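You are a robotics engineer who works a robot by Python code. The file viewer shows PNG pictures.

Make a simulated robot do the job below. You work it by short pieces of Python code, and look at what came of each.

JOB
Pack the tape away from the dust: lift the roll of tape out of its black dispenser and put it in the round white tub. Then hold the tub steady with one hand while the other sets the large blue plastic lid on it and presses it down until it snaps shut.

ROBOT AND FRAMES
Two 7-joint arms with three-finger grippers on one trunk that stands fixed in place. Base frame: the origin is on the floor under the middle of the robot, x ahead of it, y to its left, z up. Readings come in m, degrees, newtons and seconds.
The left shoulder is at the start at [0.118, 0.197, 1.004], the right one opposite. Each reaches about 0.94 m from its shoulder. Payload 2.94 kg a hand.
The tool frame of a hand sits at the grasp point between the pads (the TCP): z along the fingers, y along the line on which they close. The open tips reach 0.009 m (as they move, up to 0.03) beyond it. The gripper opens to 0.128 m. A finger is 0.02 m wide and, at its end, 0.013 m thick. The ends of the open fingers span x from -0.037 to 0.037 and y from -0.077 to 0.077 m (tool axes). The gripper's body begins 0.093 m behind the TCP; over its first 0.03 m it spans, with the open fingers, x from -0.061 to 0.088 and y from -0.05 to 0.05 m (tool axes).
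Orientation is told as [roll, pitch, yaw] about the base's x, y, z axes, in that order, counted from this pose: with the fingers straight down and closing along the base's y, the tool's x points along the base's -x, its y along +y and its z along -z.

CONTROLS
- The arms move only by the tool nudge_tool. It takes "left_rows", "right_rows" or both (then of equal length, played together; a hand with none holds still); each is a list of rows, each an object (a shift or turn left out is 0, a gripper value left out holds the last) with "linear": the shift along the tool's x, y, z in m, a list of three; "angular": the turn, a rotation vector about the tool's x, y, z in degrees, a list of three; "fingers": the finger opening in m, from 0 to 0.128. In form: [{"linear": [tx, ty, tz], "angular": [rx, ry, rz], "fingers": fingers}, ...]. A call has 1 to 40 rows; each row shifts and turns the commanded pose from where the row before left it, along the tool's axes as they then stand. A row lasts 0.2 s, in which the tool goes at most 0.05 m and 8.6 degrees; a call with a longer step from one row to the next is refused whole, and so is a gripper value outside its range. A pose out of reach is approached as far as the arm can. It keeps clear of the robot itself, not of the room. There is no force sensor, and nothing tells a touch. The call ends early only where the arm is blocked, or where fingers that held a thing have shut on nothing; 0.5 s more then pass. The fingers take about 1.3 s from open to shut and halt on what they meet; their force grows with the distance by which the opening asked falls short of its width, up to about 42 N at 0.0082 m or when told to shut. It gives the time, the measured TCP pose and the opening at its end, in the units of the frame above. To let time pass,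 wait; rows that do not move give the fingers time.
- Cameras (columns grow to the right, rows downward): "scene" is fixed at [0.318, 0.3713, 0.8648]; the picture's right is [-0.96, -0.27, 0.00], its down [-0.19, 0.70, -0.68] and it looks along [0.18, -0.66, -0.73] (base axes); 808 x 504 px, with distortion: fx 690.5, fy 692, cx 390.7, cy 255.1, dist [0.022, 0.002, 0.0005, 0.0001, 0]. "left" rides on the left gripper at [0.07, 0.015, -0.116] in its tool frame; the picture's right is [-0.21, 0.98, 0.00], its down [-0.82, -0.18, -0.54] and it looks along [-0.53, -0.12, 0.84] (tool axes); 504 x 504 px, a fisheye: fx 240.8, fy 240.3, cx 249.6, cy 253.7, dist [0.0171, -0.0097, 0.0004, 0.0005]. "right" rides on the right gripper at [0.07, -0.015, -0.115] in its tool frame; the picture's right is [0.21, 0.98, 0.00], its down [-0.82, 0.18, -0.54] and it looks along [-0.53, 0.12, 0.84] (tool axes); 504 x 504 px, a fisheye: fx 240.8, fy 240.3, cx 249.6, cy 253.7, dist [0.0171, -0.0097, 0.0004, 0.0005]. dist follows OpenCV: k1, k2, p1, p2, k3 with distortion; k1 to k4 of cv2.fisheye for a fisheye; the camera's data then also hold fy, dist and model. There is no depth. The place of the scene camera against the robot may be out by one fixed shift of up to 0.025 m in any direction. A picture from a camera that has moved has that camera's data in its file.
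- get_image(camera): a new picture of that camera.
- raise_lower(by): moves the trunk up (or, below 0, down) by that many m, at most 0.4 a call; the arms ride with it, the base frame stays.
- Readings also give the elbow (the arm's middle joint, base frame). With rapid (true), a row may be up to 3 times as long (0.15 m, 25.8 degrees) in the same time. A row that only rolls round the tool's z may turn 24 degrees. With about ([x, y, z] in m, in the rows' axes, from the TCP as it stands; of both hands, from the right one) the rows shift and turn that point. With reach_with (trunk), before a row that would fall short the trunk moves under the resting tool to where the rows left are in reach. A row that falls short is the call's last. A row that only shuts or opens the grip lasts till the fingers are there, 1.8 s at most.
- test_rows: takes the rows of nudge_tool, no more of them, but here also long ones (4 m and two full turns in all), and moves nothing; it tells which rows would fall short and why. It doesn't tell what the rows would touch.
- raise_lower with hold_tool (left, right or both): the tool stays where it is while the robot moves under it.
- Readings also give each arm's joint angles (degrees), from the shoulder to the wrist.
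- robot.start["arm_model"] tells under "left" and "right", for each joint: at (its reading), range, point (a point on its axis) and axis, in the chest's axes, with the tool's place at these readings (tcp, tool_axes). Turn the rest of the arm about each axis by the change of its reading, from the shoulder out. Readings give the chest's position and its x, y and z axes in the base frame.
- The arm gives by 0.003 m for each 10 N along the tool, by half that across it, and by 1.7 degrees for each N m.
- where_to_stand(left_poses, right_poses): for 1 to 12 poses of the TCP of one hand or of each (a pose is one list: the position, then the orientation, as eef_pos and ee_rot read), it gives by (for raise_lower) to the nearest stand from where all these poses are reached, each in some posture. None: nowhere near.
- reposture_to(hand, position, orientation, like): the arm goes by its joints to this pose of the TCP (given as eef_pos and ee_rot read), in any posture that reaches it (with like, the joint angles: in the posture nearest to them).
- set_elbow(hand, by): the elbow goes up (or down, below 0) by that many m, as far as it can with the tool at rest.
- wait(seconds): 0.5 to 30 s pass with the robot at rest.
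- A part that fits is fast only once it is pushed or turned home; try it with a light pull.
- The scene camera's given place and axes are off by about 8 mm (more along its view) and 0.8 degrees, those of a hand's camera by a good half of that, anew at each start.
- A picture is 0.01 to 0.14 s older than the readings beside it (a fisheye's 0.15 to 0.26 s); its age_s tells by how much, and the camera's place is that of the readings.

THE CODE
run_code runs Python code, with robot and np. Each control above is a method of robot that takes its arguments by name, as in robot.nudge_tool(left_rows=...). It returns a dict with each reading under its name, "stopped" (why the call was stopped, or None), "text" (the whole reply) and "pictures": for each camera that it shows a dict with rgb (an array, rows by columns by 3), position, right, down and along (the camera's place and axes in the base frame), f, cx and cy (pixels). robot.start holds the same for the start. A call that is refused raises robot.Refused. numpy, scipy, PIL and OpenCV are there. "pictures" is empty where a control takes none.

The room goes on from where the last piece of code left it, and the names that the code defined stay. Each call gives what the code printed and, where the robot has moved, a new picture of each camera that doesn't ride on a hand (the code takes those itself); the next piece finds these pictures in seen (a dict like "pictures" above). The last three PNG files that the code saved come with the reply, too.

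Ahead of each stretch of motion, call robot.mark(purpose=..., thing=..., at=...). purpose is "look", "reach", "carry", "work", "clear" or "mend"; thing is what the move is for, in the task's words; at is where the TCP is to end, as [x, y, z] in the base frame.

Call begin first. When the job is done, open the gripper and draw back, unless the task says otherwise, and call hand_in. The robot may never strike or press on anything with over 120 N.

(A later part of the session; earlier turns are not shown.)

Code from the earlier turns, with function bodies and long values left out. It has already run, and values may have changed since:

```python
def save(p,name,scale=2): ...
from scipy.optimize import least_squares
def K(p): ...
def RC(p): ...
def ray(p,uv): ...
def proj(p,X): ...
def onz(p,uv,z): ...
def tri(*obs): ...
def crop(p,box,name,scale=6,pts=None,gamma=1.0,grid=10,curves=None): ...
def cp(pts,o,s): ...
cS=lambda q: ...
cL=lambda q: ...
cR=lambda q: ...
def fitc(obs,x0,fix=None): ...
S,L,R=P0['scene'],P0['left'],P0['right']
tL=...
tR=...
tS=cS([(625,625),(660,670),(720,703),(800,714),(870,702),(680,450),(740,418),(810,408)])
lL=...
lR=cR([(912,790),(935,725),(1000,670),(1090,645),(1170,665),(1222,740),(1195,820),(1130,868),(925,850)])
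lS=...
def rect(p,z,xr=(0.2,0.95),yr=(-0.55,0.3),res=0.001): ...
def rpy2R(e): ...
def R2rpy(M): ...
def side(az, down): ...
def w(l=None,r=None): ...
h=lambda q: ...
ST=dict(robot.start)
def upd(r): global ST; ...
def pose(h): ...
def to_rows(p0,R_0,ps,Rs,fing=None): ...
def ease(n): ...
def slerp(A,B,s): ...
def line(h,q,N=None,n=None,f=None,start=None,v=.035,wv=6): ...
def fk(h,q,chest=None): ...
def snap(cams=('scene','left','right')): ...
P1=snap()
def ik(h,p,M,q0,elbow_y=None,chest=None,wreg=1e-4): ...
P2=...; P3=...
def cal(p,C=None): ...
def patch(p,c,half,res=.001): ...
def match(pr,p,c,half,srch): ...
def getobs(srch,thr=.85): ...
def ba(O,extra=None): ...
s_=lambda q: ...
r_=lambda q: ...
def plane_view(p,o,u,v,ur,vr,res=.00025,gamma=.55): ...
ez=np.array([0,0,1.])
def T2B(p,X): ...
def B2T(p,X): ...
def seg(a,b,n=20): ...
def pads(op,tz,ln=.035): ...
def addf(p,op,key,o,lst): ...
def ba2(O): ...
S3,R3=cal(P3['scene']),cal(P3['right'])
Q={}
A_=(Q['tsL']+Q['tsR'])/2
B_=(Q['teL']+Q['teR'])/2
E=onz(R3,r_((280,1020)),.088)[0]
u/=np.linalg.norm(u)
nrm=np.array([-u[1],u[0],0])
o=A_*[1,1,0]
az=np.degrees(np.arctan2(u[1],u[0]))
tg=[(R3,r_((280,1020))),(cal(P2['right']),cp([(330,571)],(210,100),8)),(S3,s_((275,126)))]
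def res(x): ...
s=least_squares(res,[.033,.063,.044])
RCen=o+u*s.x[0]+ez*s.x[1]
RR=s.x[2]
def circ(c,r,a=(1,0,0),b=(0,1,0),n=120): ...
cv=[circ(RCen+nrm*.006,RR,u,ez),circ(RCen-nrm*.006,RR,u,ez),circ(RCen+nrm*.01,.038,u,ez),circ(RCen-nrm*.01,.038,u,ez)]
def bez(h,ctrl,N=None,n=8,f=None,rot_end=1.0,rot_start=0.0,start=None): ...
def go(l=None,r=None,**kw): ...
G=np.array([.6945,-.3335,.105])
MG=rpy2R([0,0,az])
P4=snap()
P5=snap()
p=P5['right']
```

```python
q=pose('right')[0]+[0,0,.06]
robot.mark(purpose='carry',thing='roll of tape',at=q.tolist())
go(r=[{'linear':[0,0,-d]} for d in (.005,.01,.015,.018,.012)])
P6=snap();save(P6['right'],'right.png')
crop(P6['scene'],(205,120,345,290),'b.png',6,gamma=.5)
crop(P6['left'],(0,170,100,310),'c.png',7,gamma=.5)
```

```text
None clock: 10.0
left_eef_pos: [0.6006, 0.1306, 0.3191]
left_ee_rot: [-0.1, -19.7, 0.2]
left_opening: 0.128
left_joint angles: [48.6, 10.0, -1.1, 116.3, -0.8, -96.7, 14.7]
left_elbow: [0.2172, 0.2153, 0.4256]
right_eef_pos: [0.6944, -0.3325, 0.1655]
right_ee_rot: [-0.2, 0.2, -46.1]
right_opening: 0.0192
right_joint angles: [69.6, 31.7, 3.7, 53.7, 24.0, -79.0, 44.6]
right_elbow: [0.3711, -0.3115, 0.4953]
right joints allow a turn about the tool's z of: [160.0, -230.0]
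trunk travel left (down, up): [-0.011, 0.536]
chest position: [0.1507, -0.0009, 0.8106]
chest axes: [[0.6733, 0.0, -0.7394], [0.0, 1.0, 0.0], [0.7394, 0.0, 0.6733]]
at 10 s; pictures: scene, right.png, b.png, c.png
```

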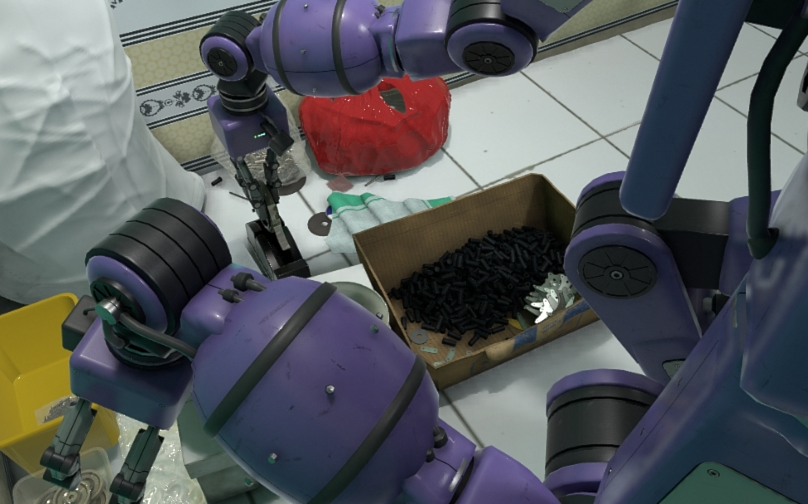

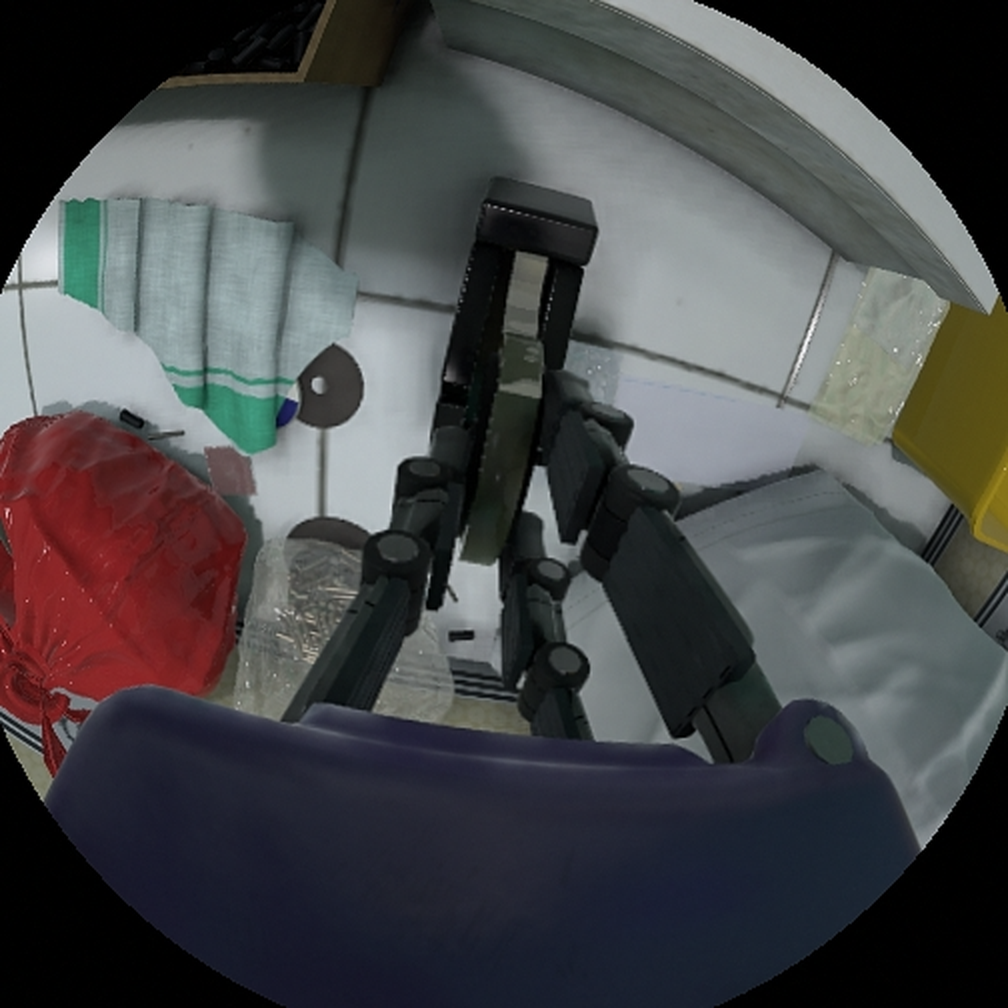

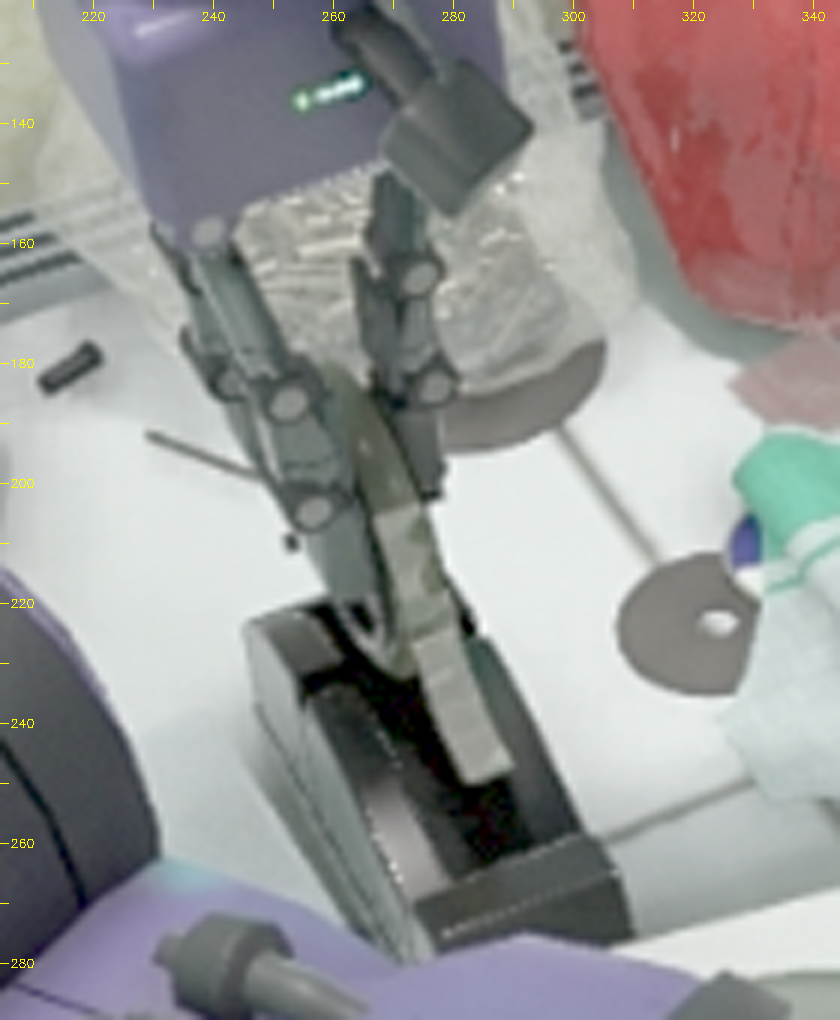

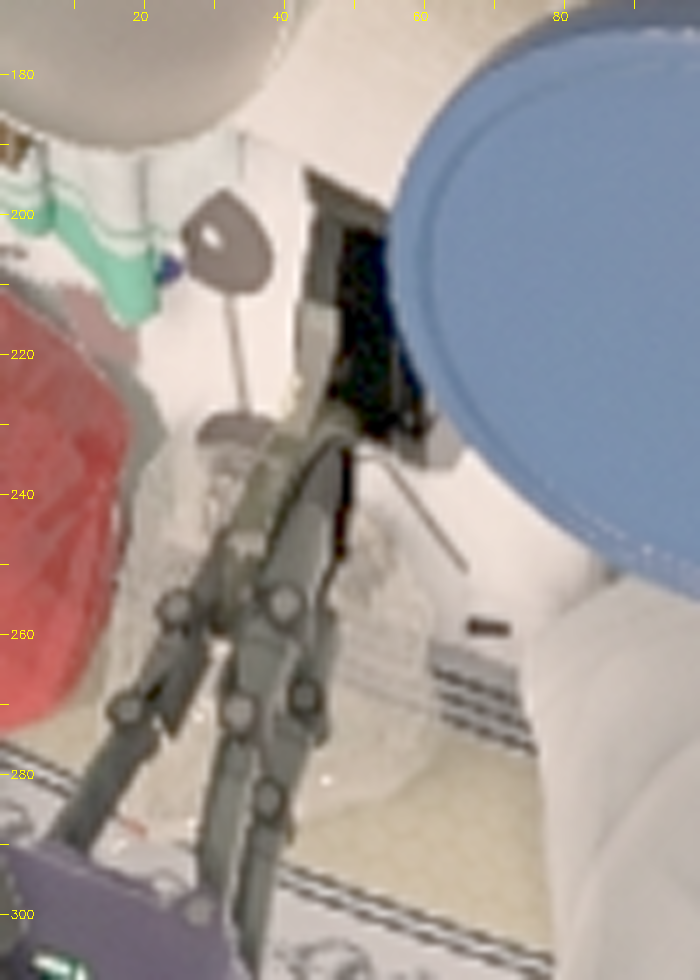

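```python
S6,R6,L6=cal(P6['scene']),cal(P6['right']),cal(P6['left'])
te,e=tri((S6,cp([(488,778)],(205,120),6)),(R6,h((531,255))),(L6,cp([(318,308)],(0,170),7)));print(te,e,B2T(R6,te))
tr,e=tri((S6,cp([(432,633)],(205,120),6)),(R6,h((521,333))));print(tr,e,B2T(R6,tr))
ax,e=tri((S6,cp([(291,543)],(205,120),6)),(S6,cp([(291,543.1)],(205,120),6))) if False else (onz(S6,cp([(289,543)],(205,120),6),.124),0);print(B2T(R6,ax))
print(fitc([(cal(L),tL),(cal(R),tR),(cal(S),tS)],[.45,-.05,.2,.05]))
print(fitc([(cal(L),lL),(cal(R),lR),(cal(S),lS)],[.55,.05,.2,.05]))
TUB=fitc([(cal(L),tL),(cal(R),tR),(cal(S),tS)],[.45,-.05,.2,.05])[0]
bS=cS([(668,800),(700,850),(760,884),(830,891),(900,868),(955,820),(978,770)]);bL=cL([(310,262),(360,231),(430,222),(500,255),(545,320),(551,370)]);bR=cR([(803,285),(830,220),(880,180),(940,166),(990,178)])
print('base',fitc([(cal(L),bL),(cal(R),bR),(cal(S),bS)],[.49,-.08,.11,.05]))
tv=[circ(TUB[:3],TUB[3]),circ([*TUB[:2],.112],.05)]
crop(L6,(0,55,110,200),'a.png',7,curves=tv);crop(cal(P2['left']),(30,50,170,200),'b.png',7,curves=tv);crop(cal(P1['left']),(135,170,235,275),'c.png',9,curves=tv)
```

```text
[ 0.64572054 -0.28483723  0.09287464] [0.0018, 0.0006, 0.0014] [[ 0.06784396 -0.00177223  0.07286925]]
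[ 0.66516839 -0.30357115  0.11988452] [0.0009, 0.0009] [[ 0.04095449 -0.00084382  0.04576194]]
[[-0.00283722  0.01929403  0.04142325]]
(array([ 0.4845, -0.0798,  0.2324,  0.0556]), 0.0014)
(array([ 0.6065, -0.0078,  0.2473,  0.0587]), 0.0017)
base (array([ 0.4838, -0.0799,  0.1318,  0.051 ]), 0.001)
at 10 s; pictures: a.png, b.png, c.png
```

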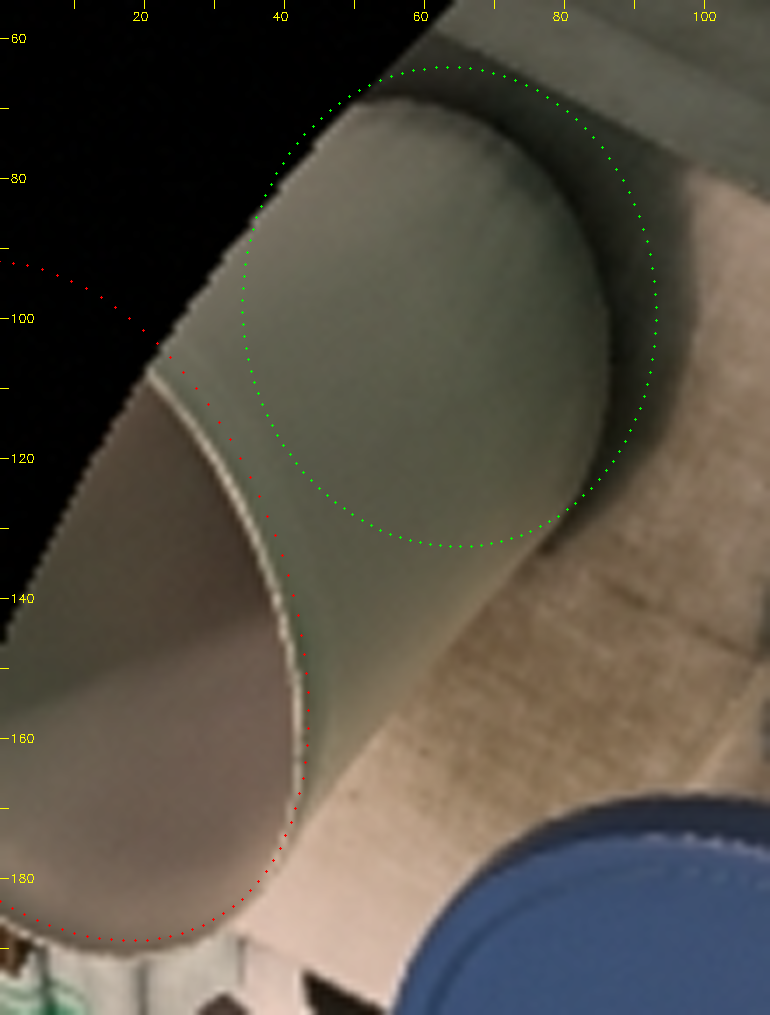

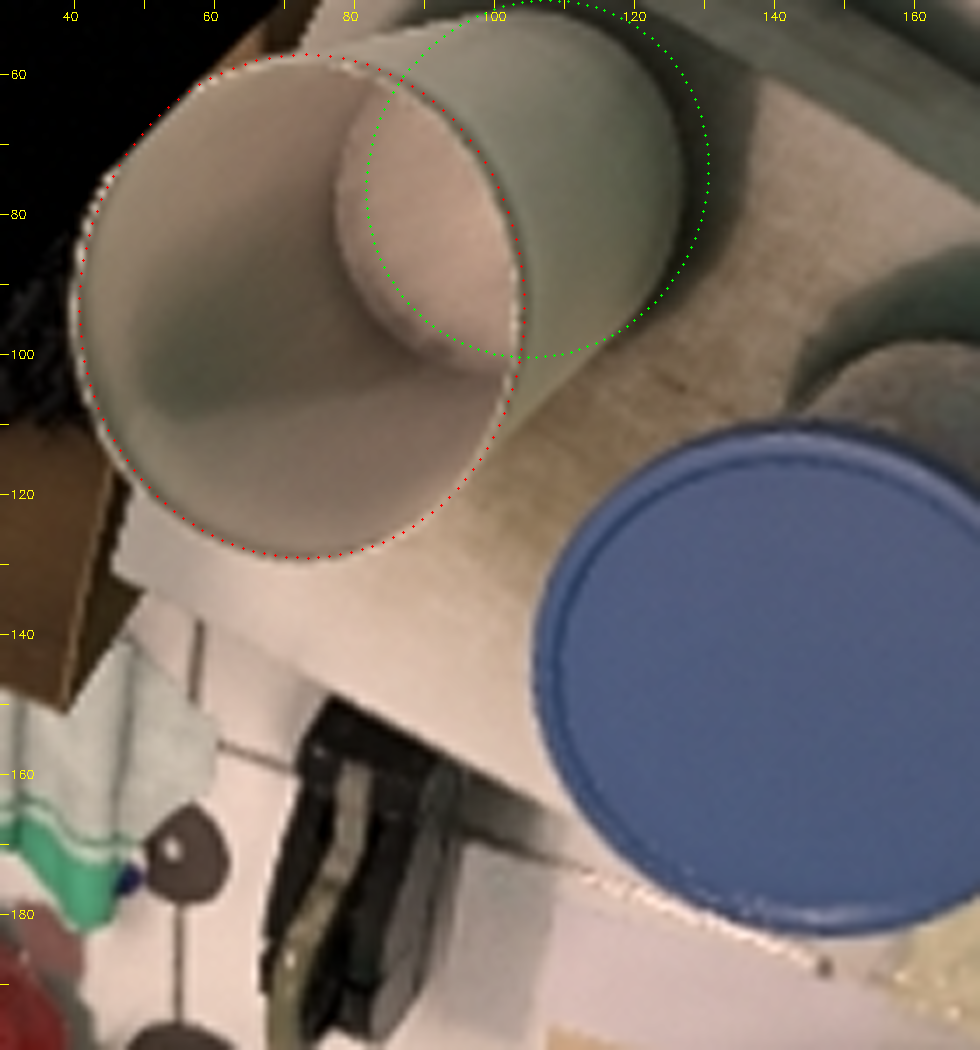

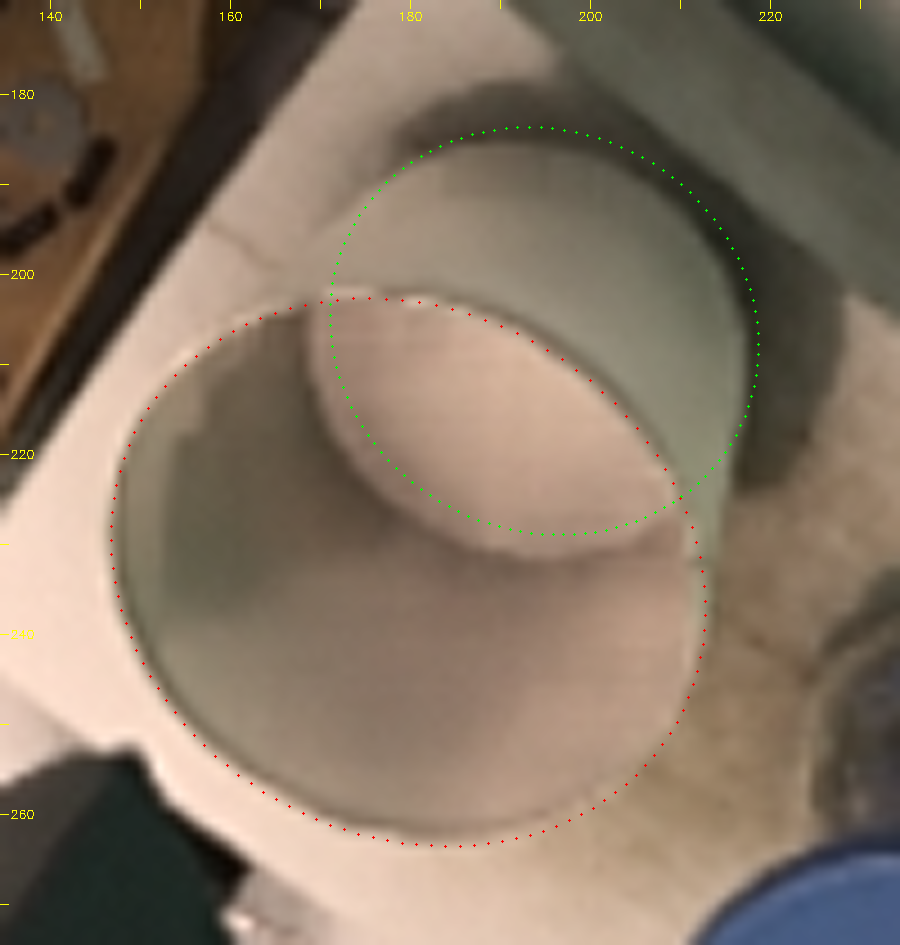

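```python
yawT=25;dT=np.array([np.cos(np.radians(yawT)),np.sin(np.radians(yawT)),0])
rc=np.array([-.002,0,.041])
M1=rpy2R([0,-25,yawT]);c1=np.array([.485,-.080,.310])+dT*.004;q=c1-M1@rc
p0=pose('right')[0]
rows=bez('right',[p0+[0,0,.12],q+[.09,-.11,.03],q],M1,n=13)
print(q,robot.test_rows(right_rows=rows+line('right',np.array([.485,-.08,.172])-rpy2R([0,0,yawT])@rc,rpy2R([0,0,yawT]),n=8,start=(q,M1)))['text'])
robot.mark(purpose='carry',thing='roll of tape',at=q.tolist())
go(r=rows)
P7=snap();save(P7['right'],'right.png');save(P7['left'],'left.png');crop(P7['scene'],(270,170,430,350),'b.png',6,gamma=.6)
```

```text
[ 0.47127853 -0.08639843  0.34631338] every row is in reach
None clock: 13.2
left_eef_pos: [0.6007, 0.1306, 0.319]
left_ee_rot: [-0.1, -19.7, 0.2]
left_opening: 0.128
left_joint angles: [48.6, 10.0, -1.1, 116.3, -0.8, -96.6, 14.7]
left_elbow: [0.2172, 0.2153, 0.4256]
right_eef_pos: [0.4728, -0.086, 0.3405]
right_ee_rot: [-0.4, -24.9, 25.2]
right_opening: 0.0192
right_joint angles: [37.2, 37.3, -25.8, 136.6, 11.9, -87.0, 26.1]
right_elbow: [0.175, -0.3826, 0.472]
right joints allow a turn about the tool's z of: [70.0, -220.0]
trunk travel left (down, up): [-0.011, 0.536]
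chest position: [0.1507, -0.0009, 0.8106]
chest axes: [[0.6733, 0.0, -0.7394], [0.0, 1.0, 0.0], [0.7394, 0.0, 0.6733]]
at 14 s; pictures: scene, right.png, left.png, b.png
```

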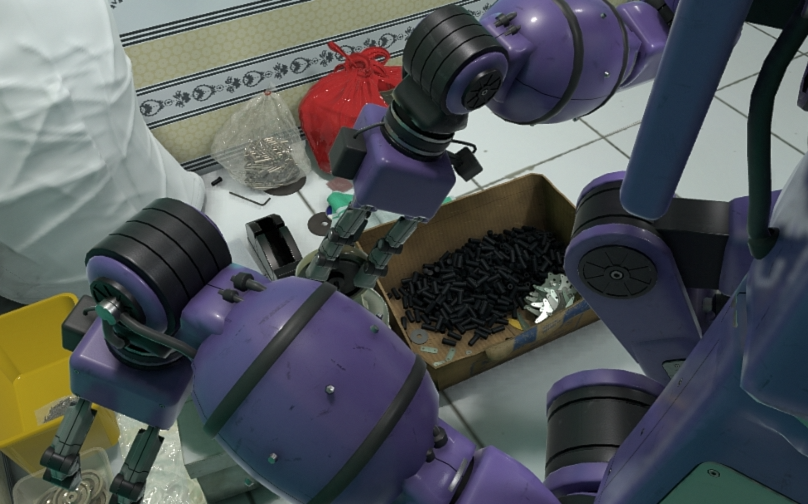

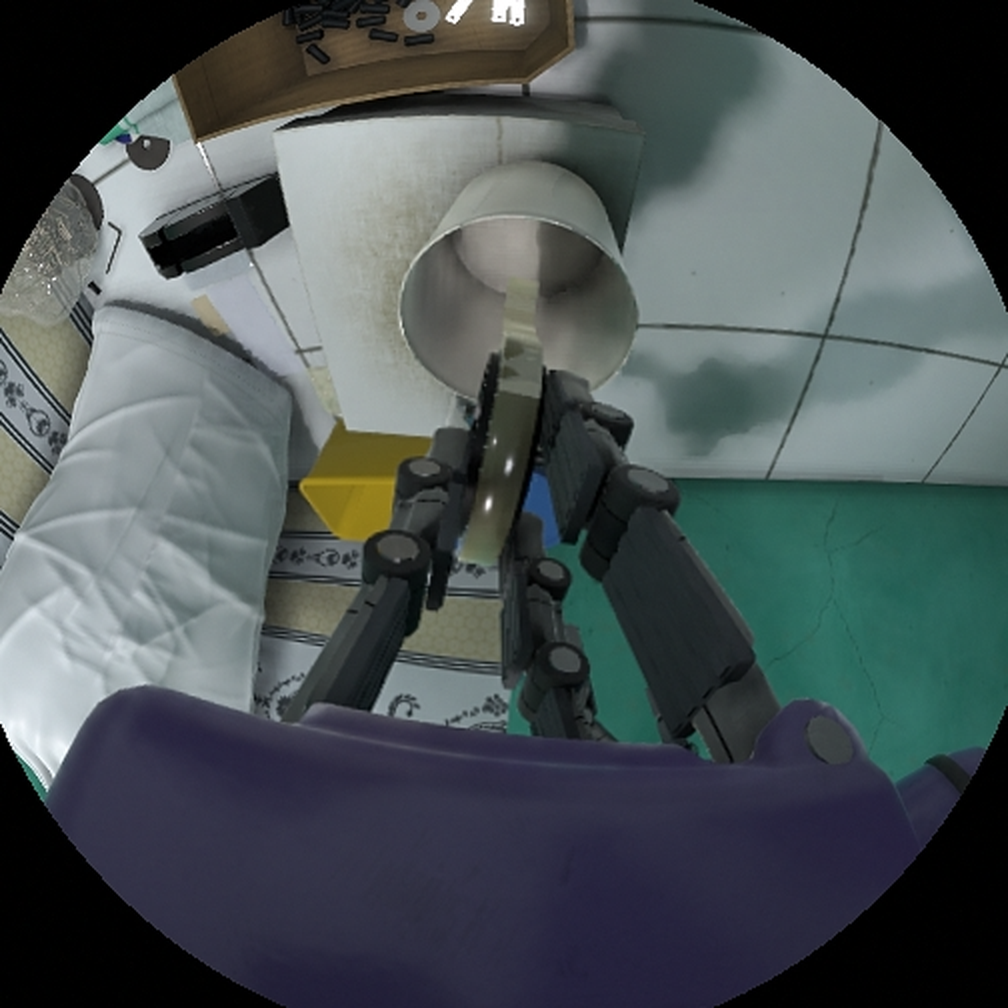

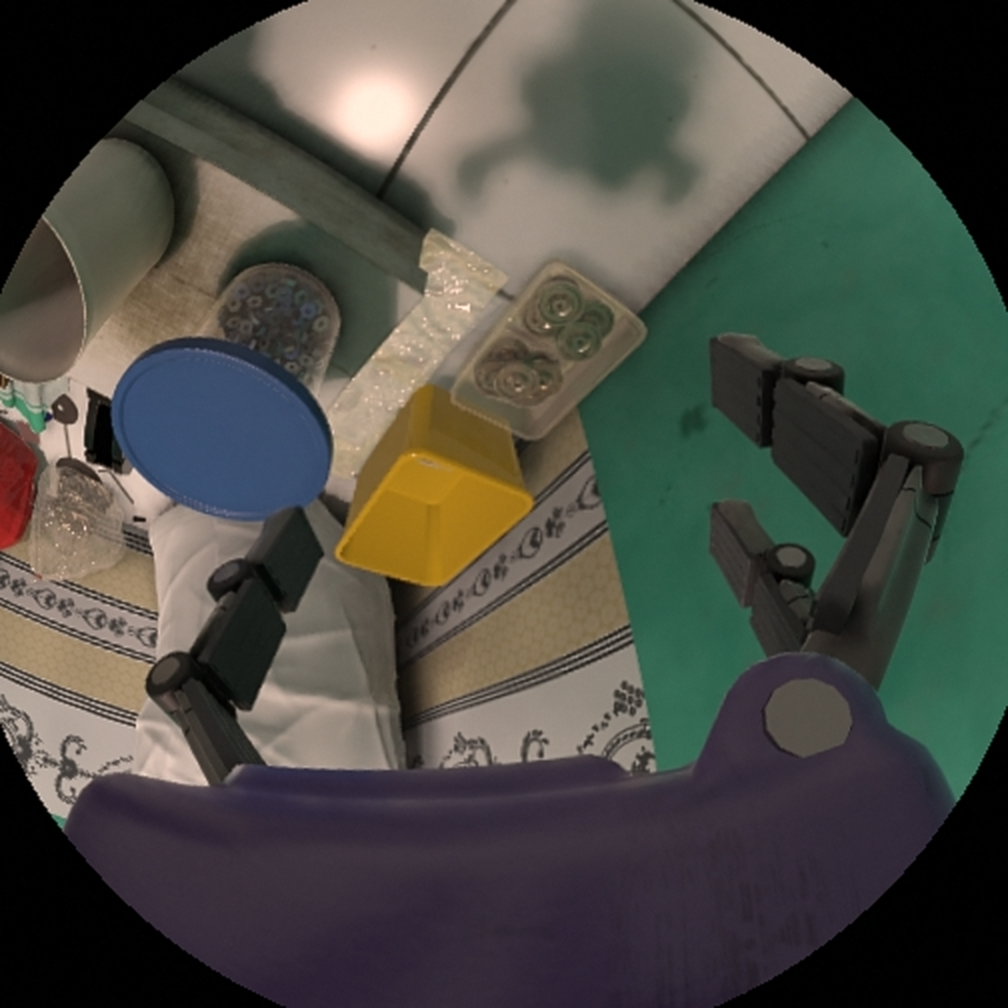

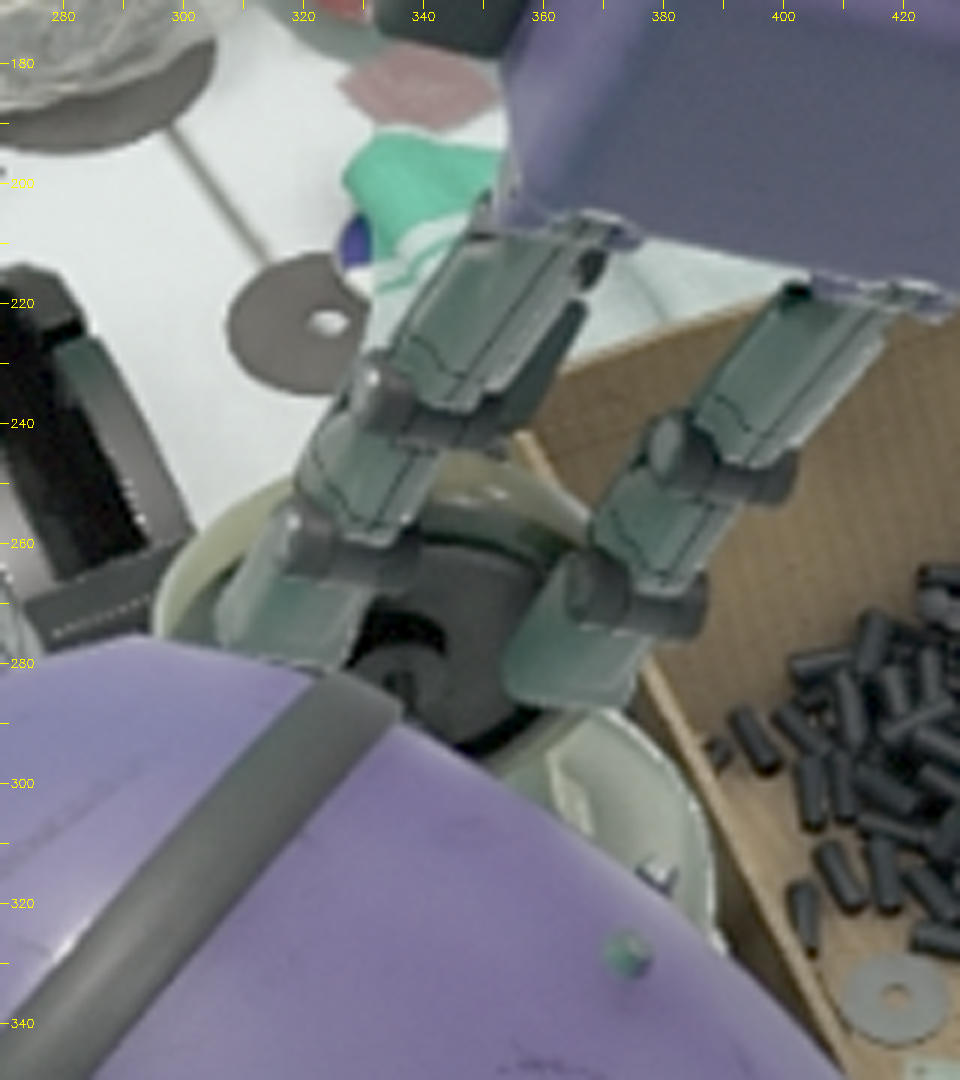

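```python
print(ST['right_eef_pos'],ST['right_ee_rot'],fk('right',ST['right_joint angles'])[0])
R7=cal(P7['right'])
tv=[circ([.485,-.08,.23],.0556),circ([.485,-.08,.128],.05)]
crop(R7,(130,45,335,215),'a.png',6,curves=tv,gamma=.8)
print('near',tri((cal(L),cL([(360,100)])),(cal(R),cR([(1028,55)])),(cal(S),cS([(1110,838)])),(R7,h((646,131)))))
print('far',tri((cal(L),cL([(48,520)])),(cal(R),cR([(450,253)])),(R7,h((274,129)))))
crop(cal(P1['scene']),(280,265,425,420),'b.png',6,curves=tv)
crop(cal(P2['scene']),(140,265,425,440),'c.png',4,curves=tv)
```

```text
[0.4728, -0.086, 0.3405] [-0.4, -24.9, 25.2] [ 0.47237307 -0.08786816  0.34007167]
near (array([ 0.38786986, -0.07485722,  0.12362356]), [0.0033, 0.0006, 0.0023, 0.0014])
far (array([ 0.51486212, -0.25812378,  0.12156175]), [0.0004, 0.0006, 0.0008])
at 14 s; pictures: a.png, b.png, c.png
```

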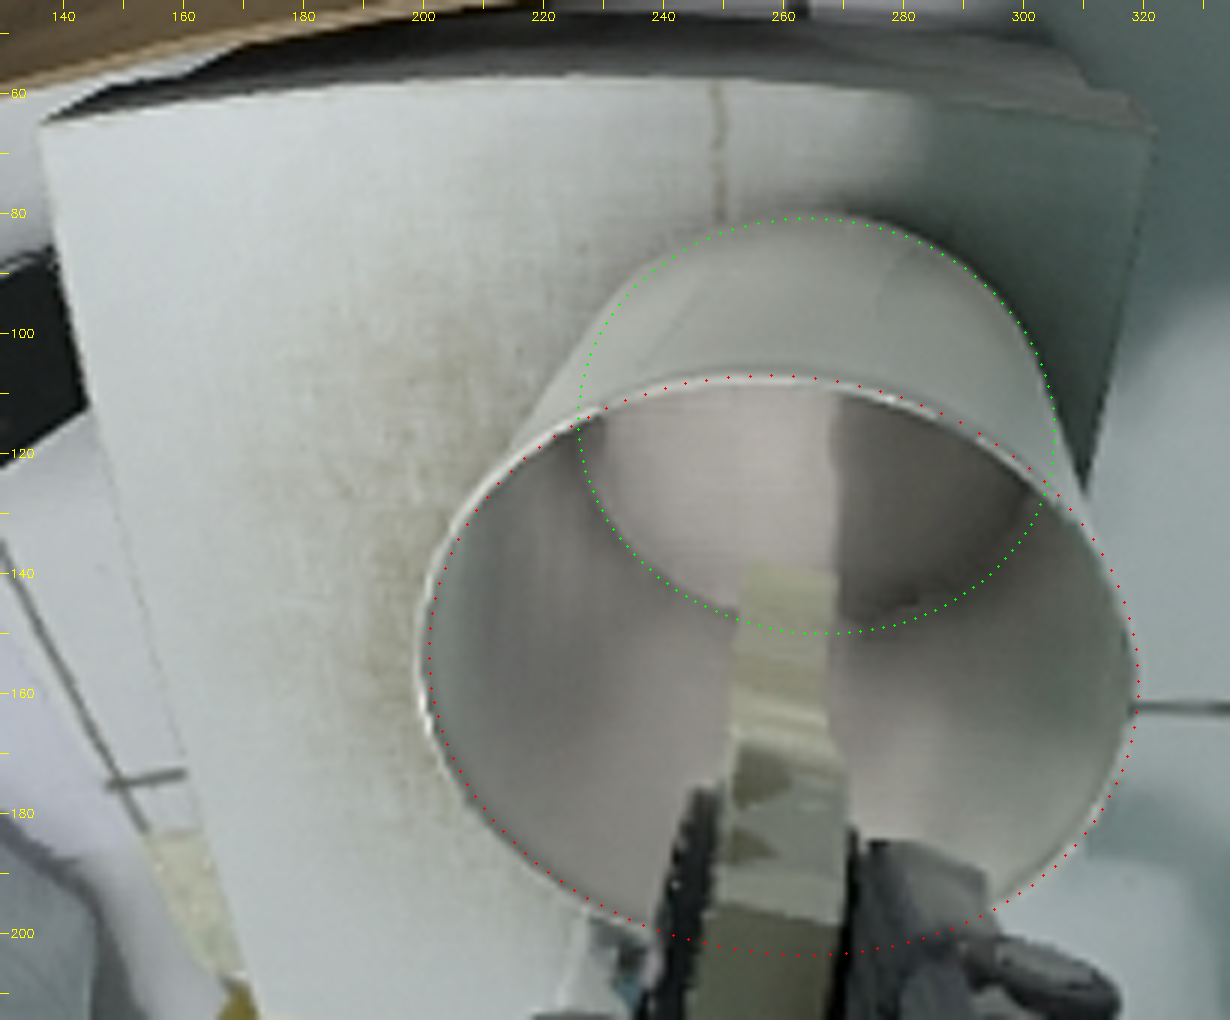

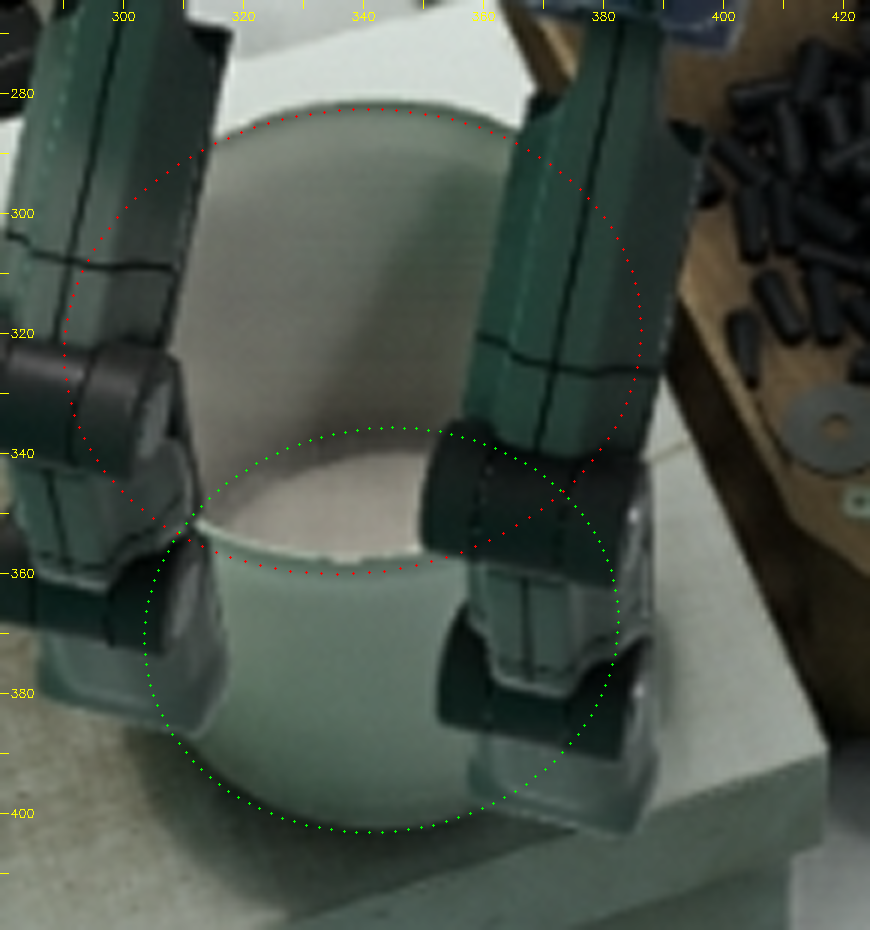

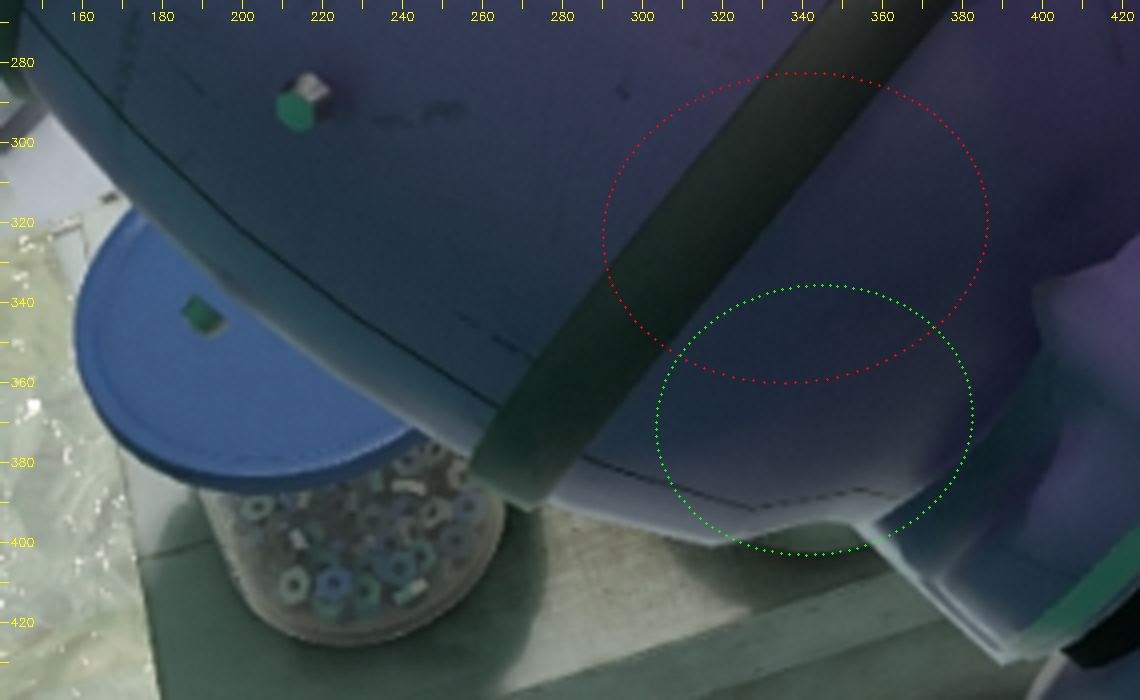

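```python
TC=np.array([.4852,-.0805])
p0,M0=pose('right');c0=p0+M0@rc;print(c0)
prof=[(.292,25,.1),(.274,21,.4),(.253,15,.7),(.232,8,1),(.212,2,1),(.194,0,1),(.180,0,1),(.171,0,1)]
Rs=[rpy2R([0,-a,yawT]) for z,a,k in prof];ps=[np.r_[c0[:2]+(TC-c0[:2])*k,z]-M@rc for (z,a,k),M in zip(prof,Rs)]
robot.mark(purpose='carry',thing='roll of tape',at=ps[-1].tolist());print(ps[-1])
go(r=to_rows(p0,M0,ps,Rs))
P8=snap();save(P8['right'],'right.png');crop(cal(P8['left']),(0,55,130,260),'a.png',5,curves=tv);crop(cal(P8['scene']),(270,220,430,350),'b.png',6,gamma=.6,curves=tv)
```

```text
[ 0.49018248 -0.07813677  0.30415417]
[ 0.48338738 -0.08134524  0.212     ]
None clock: 16.2
left_eef_pos: [0.6006, 0.1306, 0.3191]
left_ee_rot: [-0.1, -19.7, 0.2]
left_opening: 0.128
left_joint angles: [48.6, 10.0, -1.1, 116.3, -0.8, -96.6, 14.7]
left_elbow: [0.2172, 0.2153, 0.4256]
right_eef_pos: [0.4827, -0.0806, 0.2151]
right_ee_rot: [0.3, -0.2, 24.9]
right_opening: 0.0192
right_joint angles: [49.9, 29.8, -29.6, 107.4, 21.5, -95.2, 21.9]
right_elbow: [0.2437, -0.3188, 0.4529]
right joints allow a turn about the tool's z of: [80.0, -230.0]
trunk travel left (down, up): [-0.011, 0.536]
chest position: [0.1506, -0.0009, 0.8106]
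chest axes: [[0.6734, 0.0, -0.7393], [0.0, 1.0, 0.0], [0.7393, 0.0, 0.6734]]
at 16 s; pictures: scene, right.png, a.png, b.png
```

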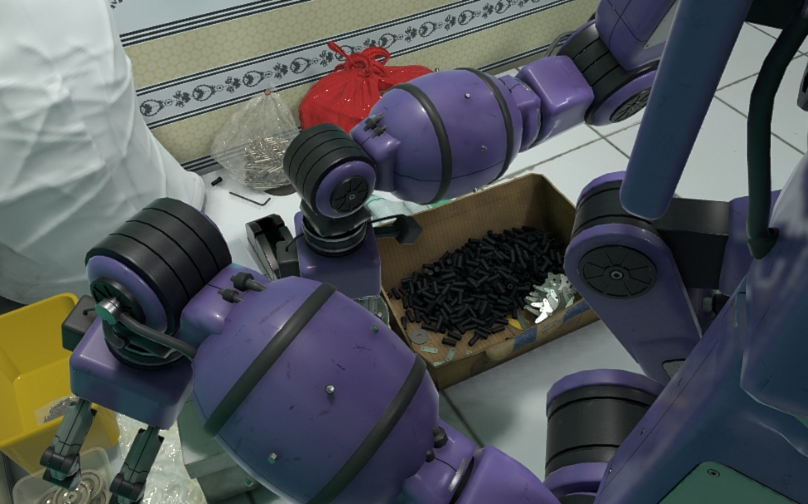

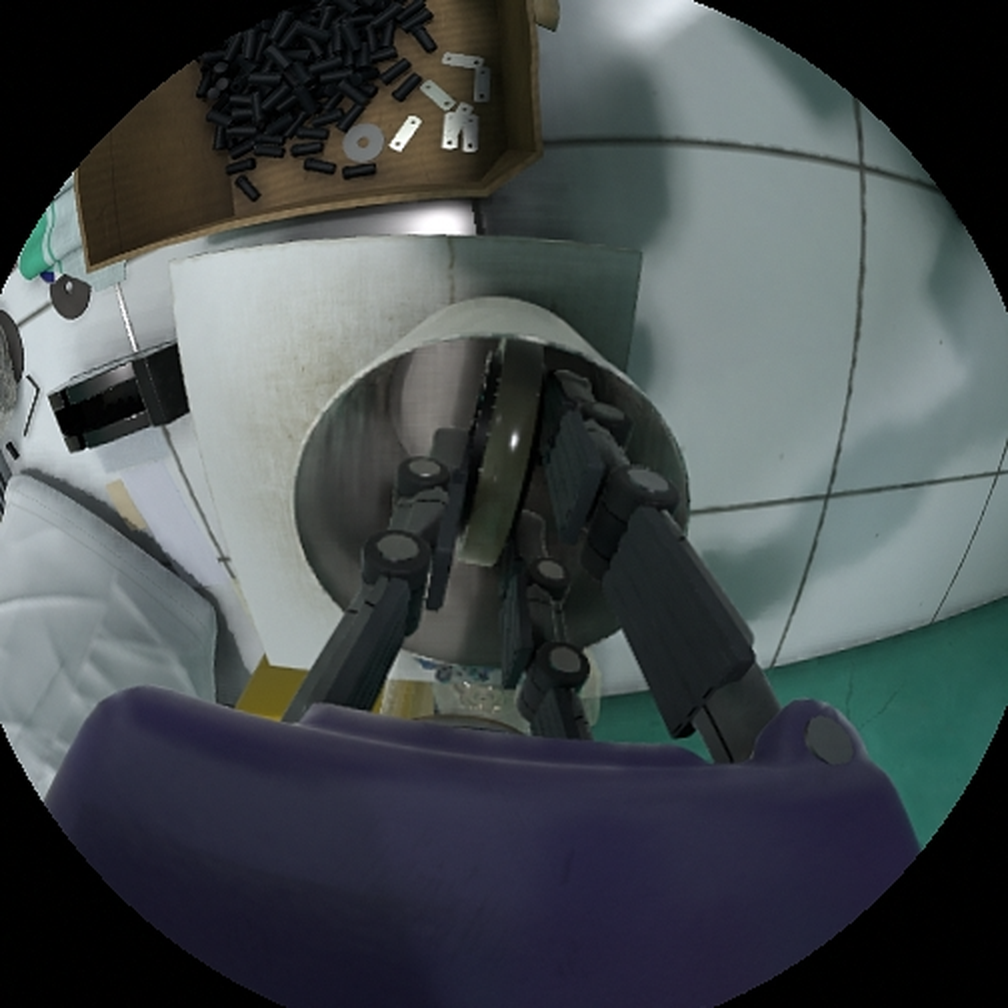

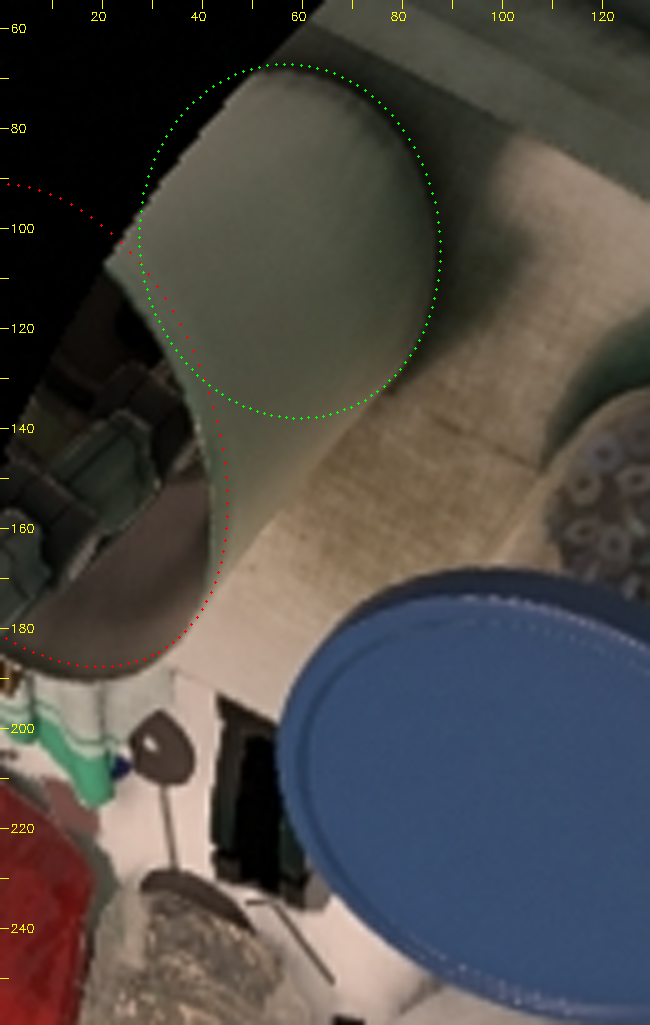

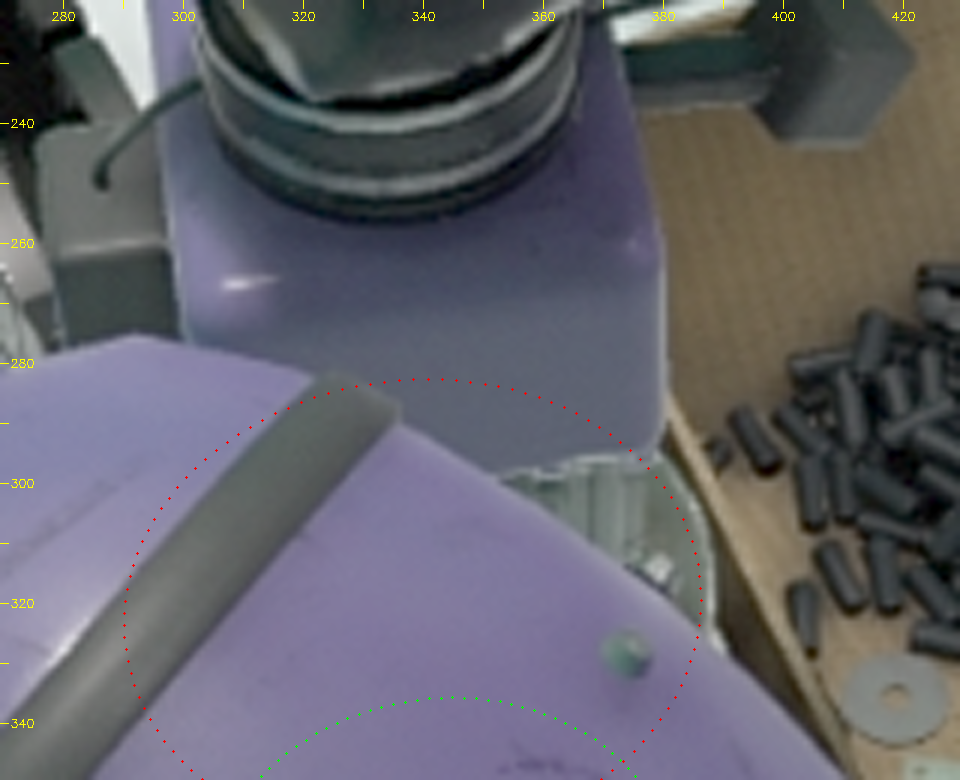

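```python
R8=cal(P8['right'])
t7=cp([(418,660),(440,545),(510,455),(620,399),(760,376),(900,398),(1020,462),(1105,560),(1133,680),(1100,810),(1020,895),(600,918),(490,835),(432,740)],(130,45),6)
t8=h([(295,490),(311,425),(360,370),(430,341),(490,335),(560,346),(630,387),(675,445),(689,500),(310,578),(420,654),(470,661)])
t6=cp([(150,372),(205,440),(255,530),(288,640),(300,760),(278,870),(215,935),(120,955),(30,932)],(0,55),7)
t2=cp([(72,290),(100,185),(195,88),(300,56),(400,80),(480,170),(520,310),(495,430),(420,520),(305,560),(190,528),(105,435)],(30,50),7)
print(fitc([(R7,t7),(R8,t8),(cal(R),tR)],TUB))
print(fitc([(R7,t7),(R8,t8),(cal(R),tR),(L6,t6),(cal(P2['left']),t2),(cal(L),tL)],TUB))
print(fitc([(L6,t6),(cal(P2['left']),t2),(cal(L),tL)],TUB))
print('near',tri((R8,h((642,251))),(R7,h((646,131))),(cal(R),cR([(1028,55)]))),'far',tri((R8,h((170,261))),(R7,h((274,129))),(cal(R),cR([(450,253)]))))
tv=[circ([.485,-.081,.233],.055),circ([.485,-.081,.127],.05)]
crop(R8,(135,135,355,345),'a.png',5,curves=tv,gamma=.6)
```

```text
(array([ 0.4883, -0.0786,  0.2274,  0.057 ]), 0.0011)
(array([ 0.485 , -0.0805,  0.2331,  0.0554]), 0.0016)
(array([ 0.4839, -0.0772,  0.2372,  0.0552]), 0.0012)
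near (array([ 0.38868463, -0.07119527,  0.11193915]), [0.0011, 0.0021, 0.001]) far (array([ 0.51741142, -0.25826117,  0.11844301]), [0.0026, 0.0022, 0.0011])
at 16 s; pictures: a.png
```

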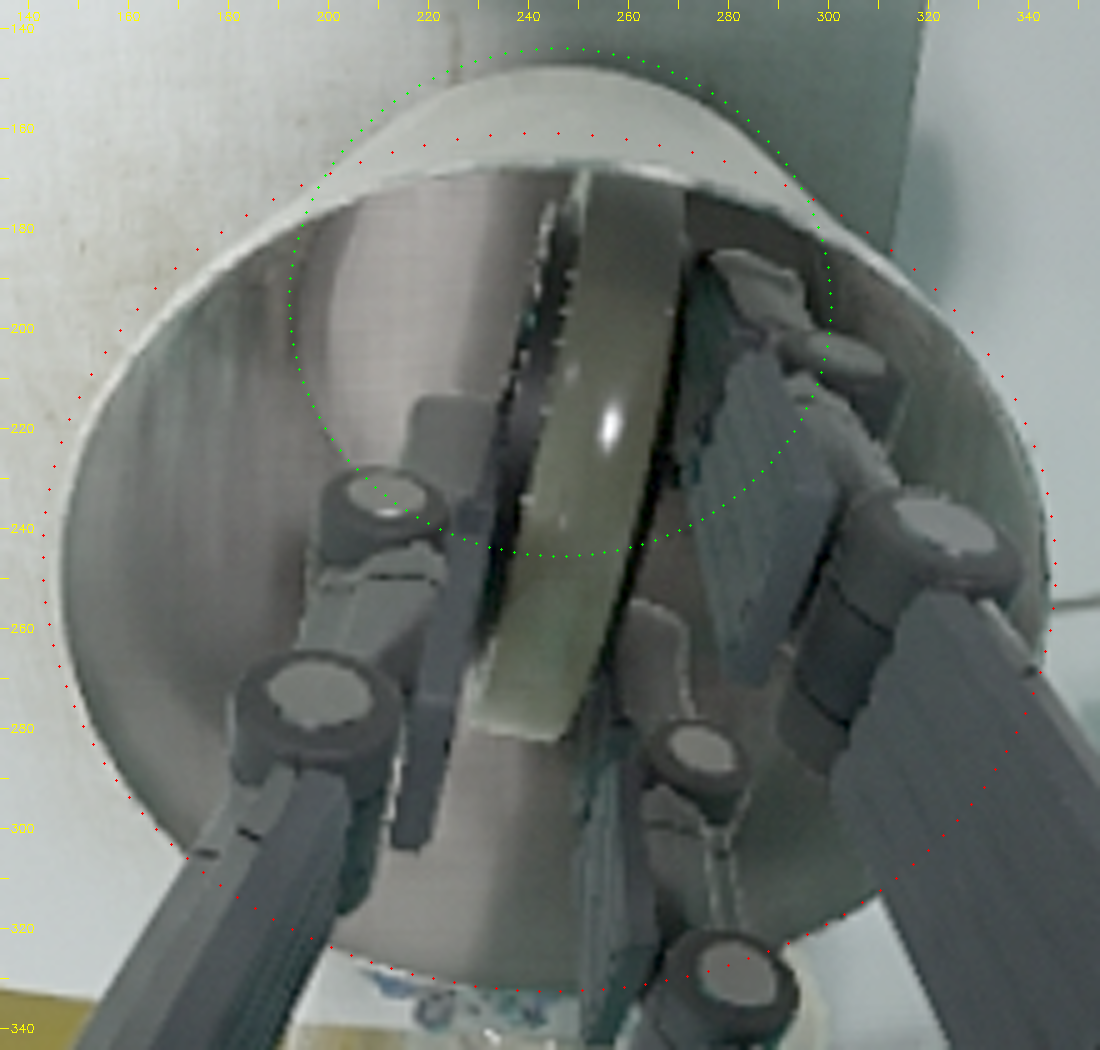

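```python
print(fitc([(R8,t8)],TUB,{3:.0555}))
p0,M0=pose('right')
robot.mark(purpose='carry',thing='roll of tape',at=(p0+M0@[-.002,-.004,.006]).tolist())
go(r=[{'linear':[-.002,-.004,.003]},{'linear':[0,0,.003]}])
p0,M0=pose('right')
robot.mark(purpose='clear',thing='roll of tape',at=(p0+[0,0,.075]).tolist())
go(r=[{'fingers':.031},{},{'linear':[0,0,-.012]},{'linear':[0,0,-.023]},{'linear':[0,0,-.025]},{'linear':[0,0,-.015]}])
P9=snap();save(P9['right'],'right.png');crop(cal(P9['left']),(0,55,130,260),'a.png',5,curves=tv)
```

```text
(array([ 0.4879, -0.0791,  0.2294,  0.0555]), 0.0009)
None clock: 17.1
left_eef_pos: [0.6006, 0.1306, 0.3191]
left_ee_rot: [-0.1, -19.7, 0.2]
left_opening: 0.128
left_joint angles: [48.6, 10.0, -1.1, 116.3, -0.8, -96.6, 14.7]
left_elbow: [0.2172, 0.2153, 0.4256]
right_eef_pos: [0.4869, -0.0825, 0.2094]
right_ee_rot: [0.2, -0.2, 24.9]
right_opening: 0.0192
right_joint angles: [50.1, 29.8, -29.5, 106.1, 21.7, -94.2, 21.3]
right_elbow: [0.2446, -0.3192, 0.4515]
right joints allow a turn about the tool's z of: [80.0, -230.0]
trunk travel left (down, up): [-0.011, 0.536]
chest position: [0.1506, -0.0009, 0.8106]
chest axes: [[0.6734, 0.0, -0.7393], [0.0, 1.0, 0.0], [0.7393, 0.0, 0.6734]]
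None clock: 19.4
left_eef_pos: [0.6006, 0.1306, 0.3191]
left_ee_rot: [-0.1, -19.7, 0.2]
left_opening: 0.128
left_joint angles: [48.6, 10.0, -1.1, 116.3, -0.8, -96.7, 14.7]
left_elbow: [0.2172, 0.2153, 0.4256]
right_eef_pos: [0.4873, -0.0844, 0.2848]
right_ee_rot: [0.3, -0.2, 24.9]
right_opening: 0.0308
right_joint angles: [52.3, 31.6, -27.0, 117.2, 25.7, -105.9, 24.6]
right_elbow: [0.2604, -0.3281, 0.4592]
right joints allow a turn about the tool's z of: [80.0, -230.0]
trunk travel left (down, up): [-0.011, 0.536]
chest position: [0.1507, -0.0009, 0.8104]
chest axes: [[0.6734, 0.0, -0.7393], [0.0, 1.0, 0.0], [0.7393, 0.0, 0.6734]]
at 19 s; pictures: scene, right.png, a.png
```

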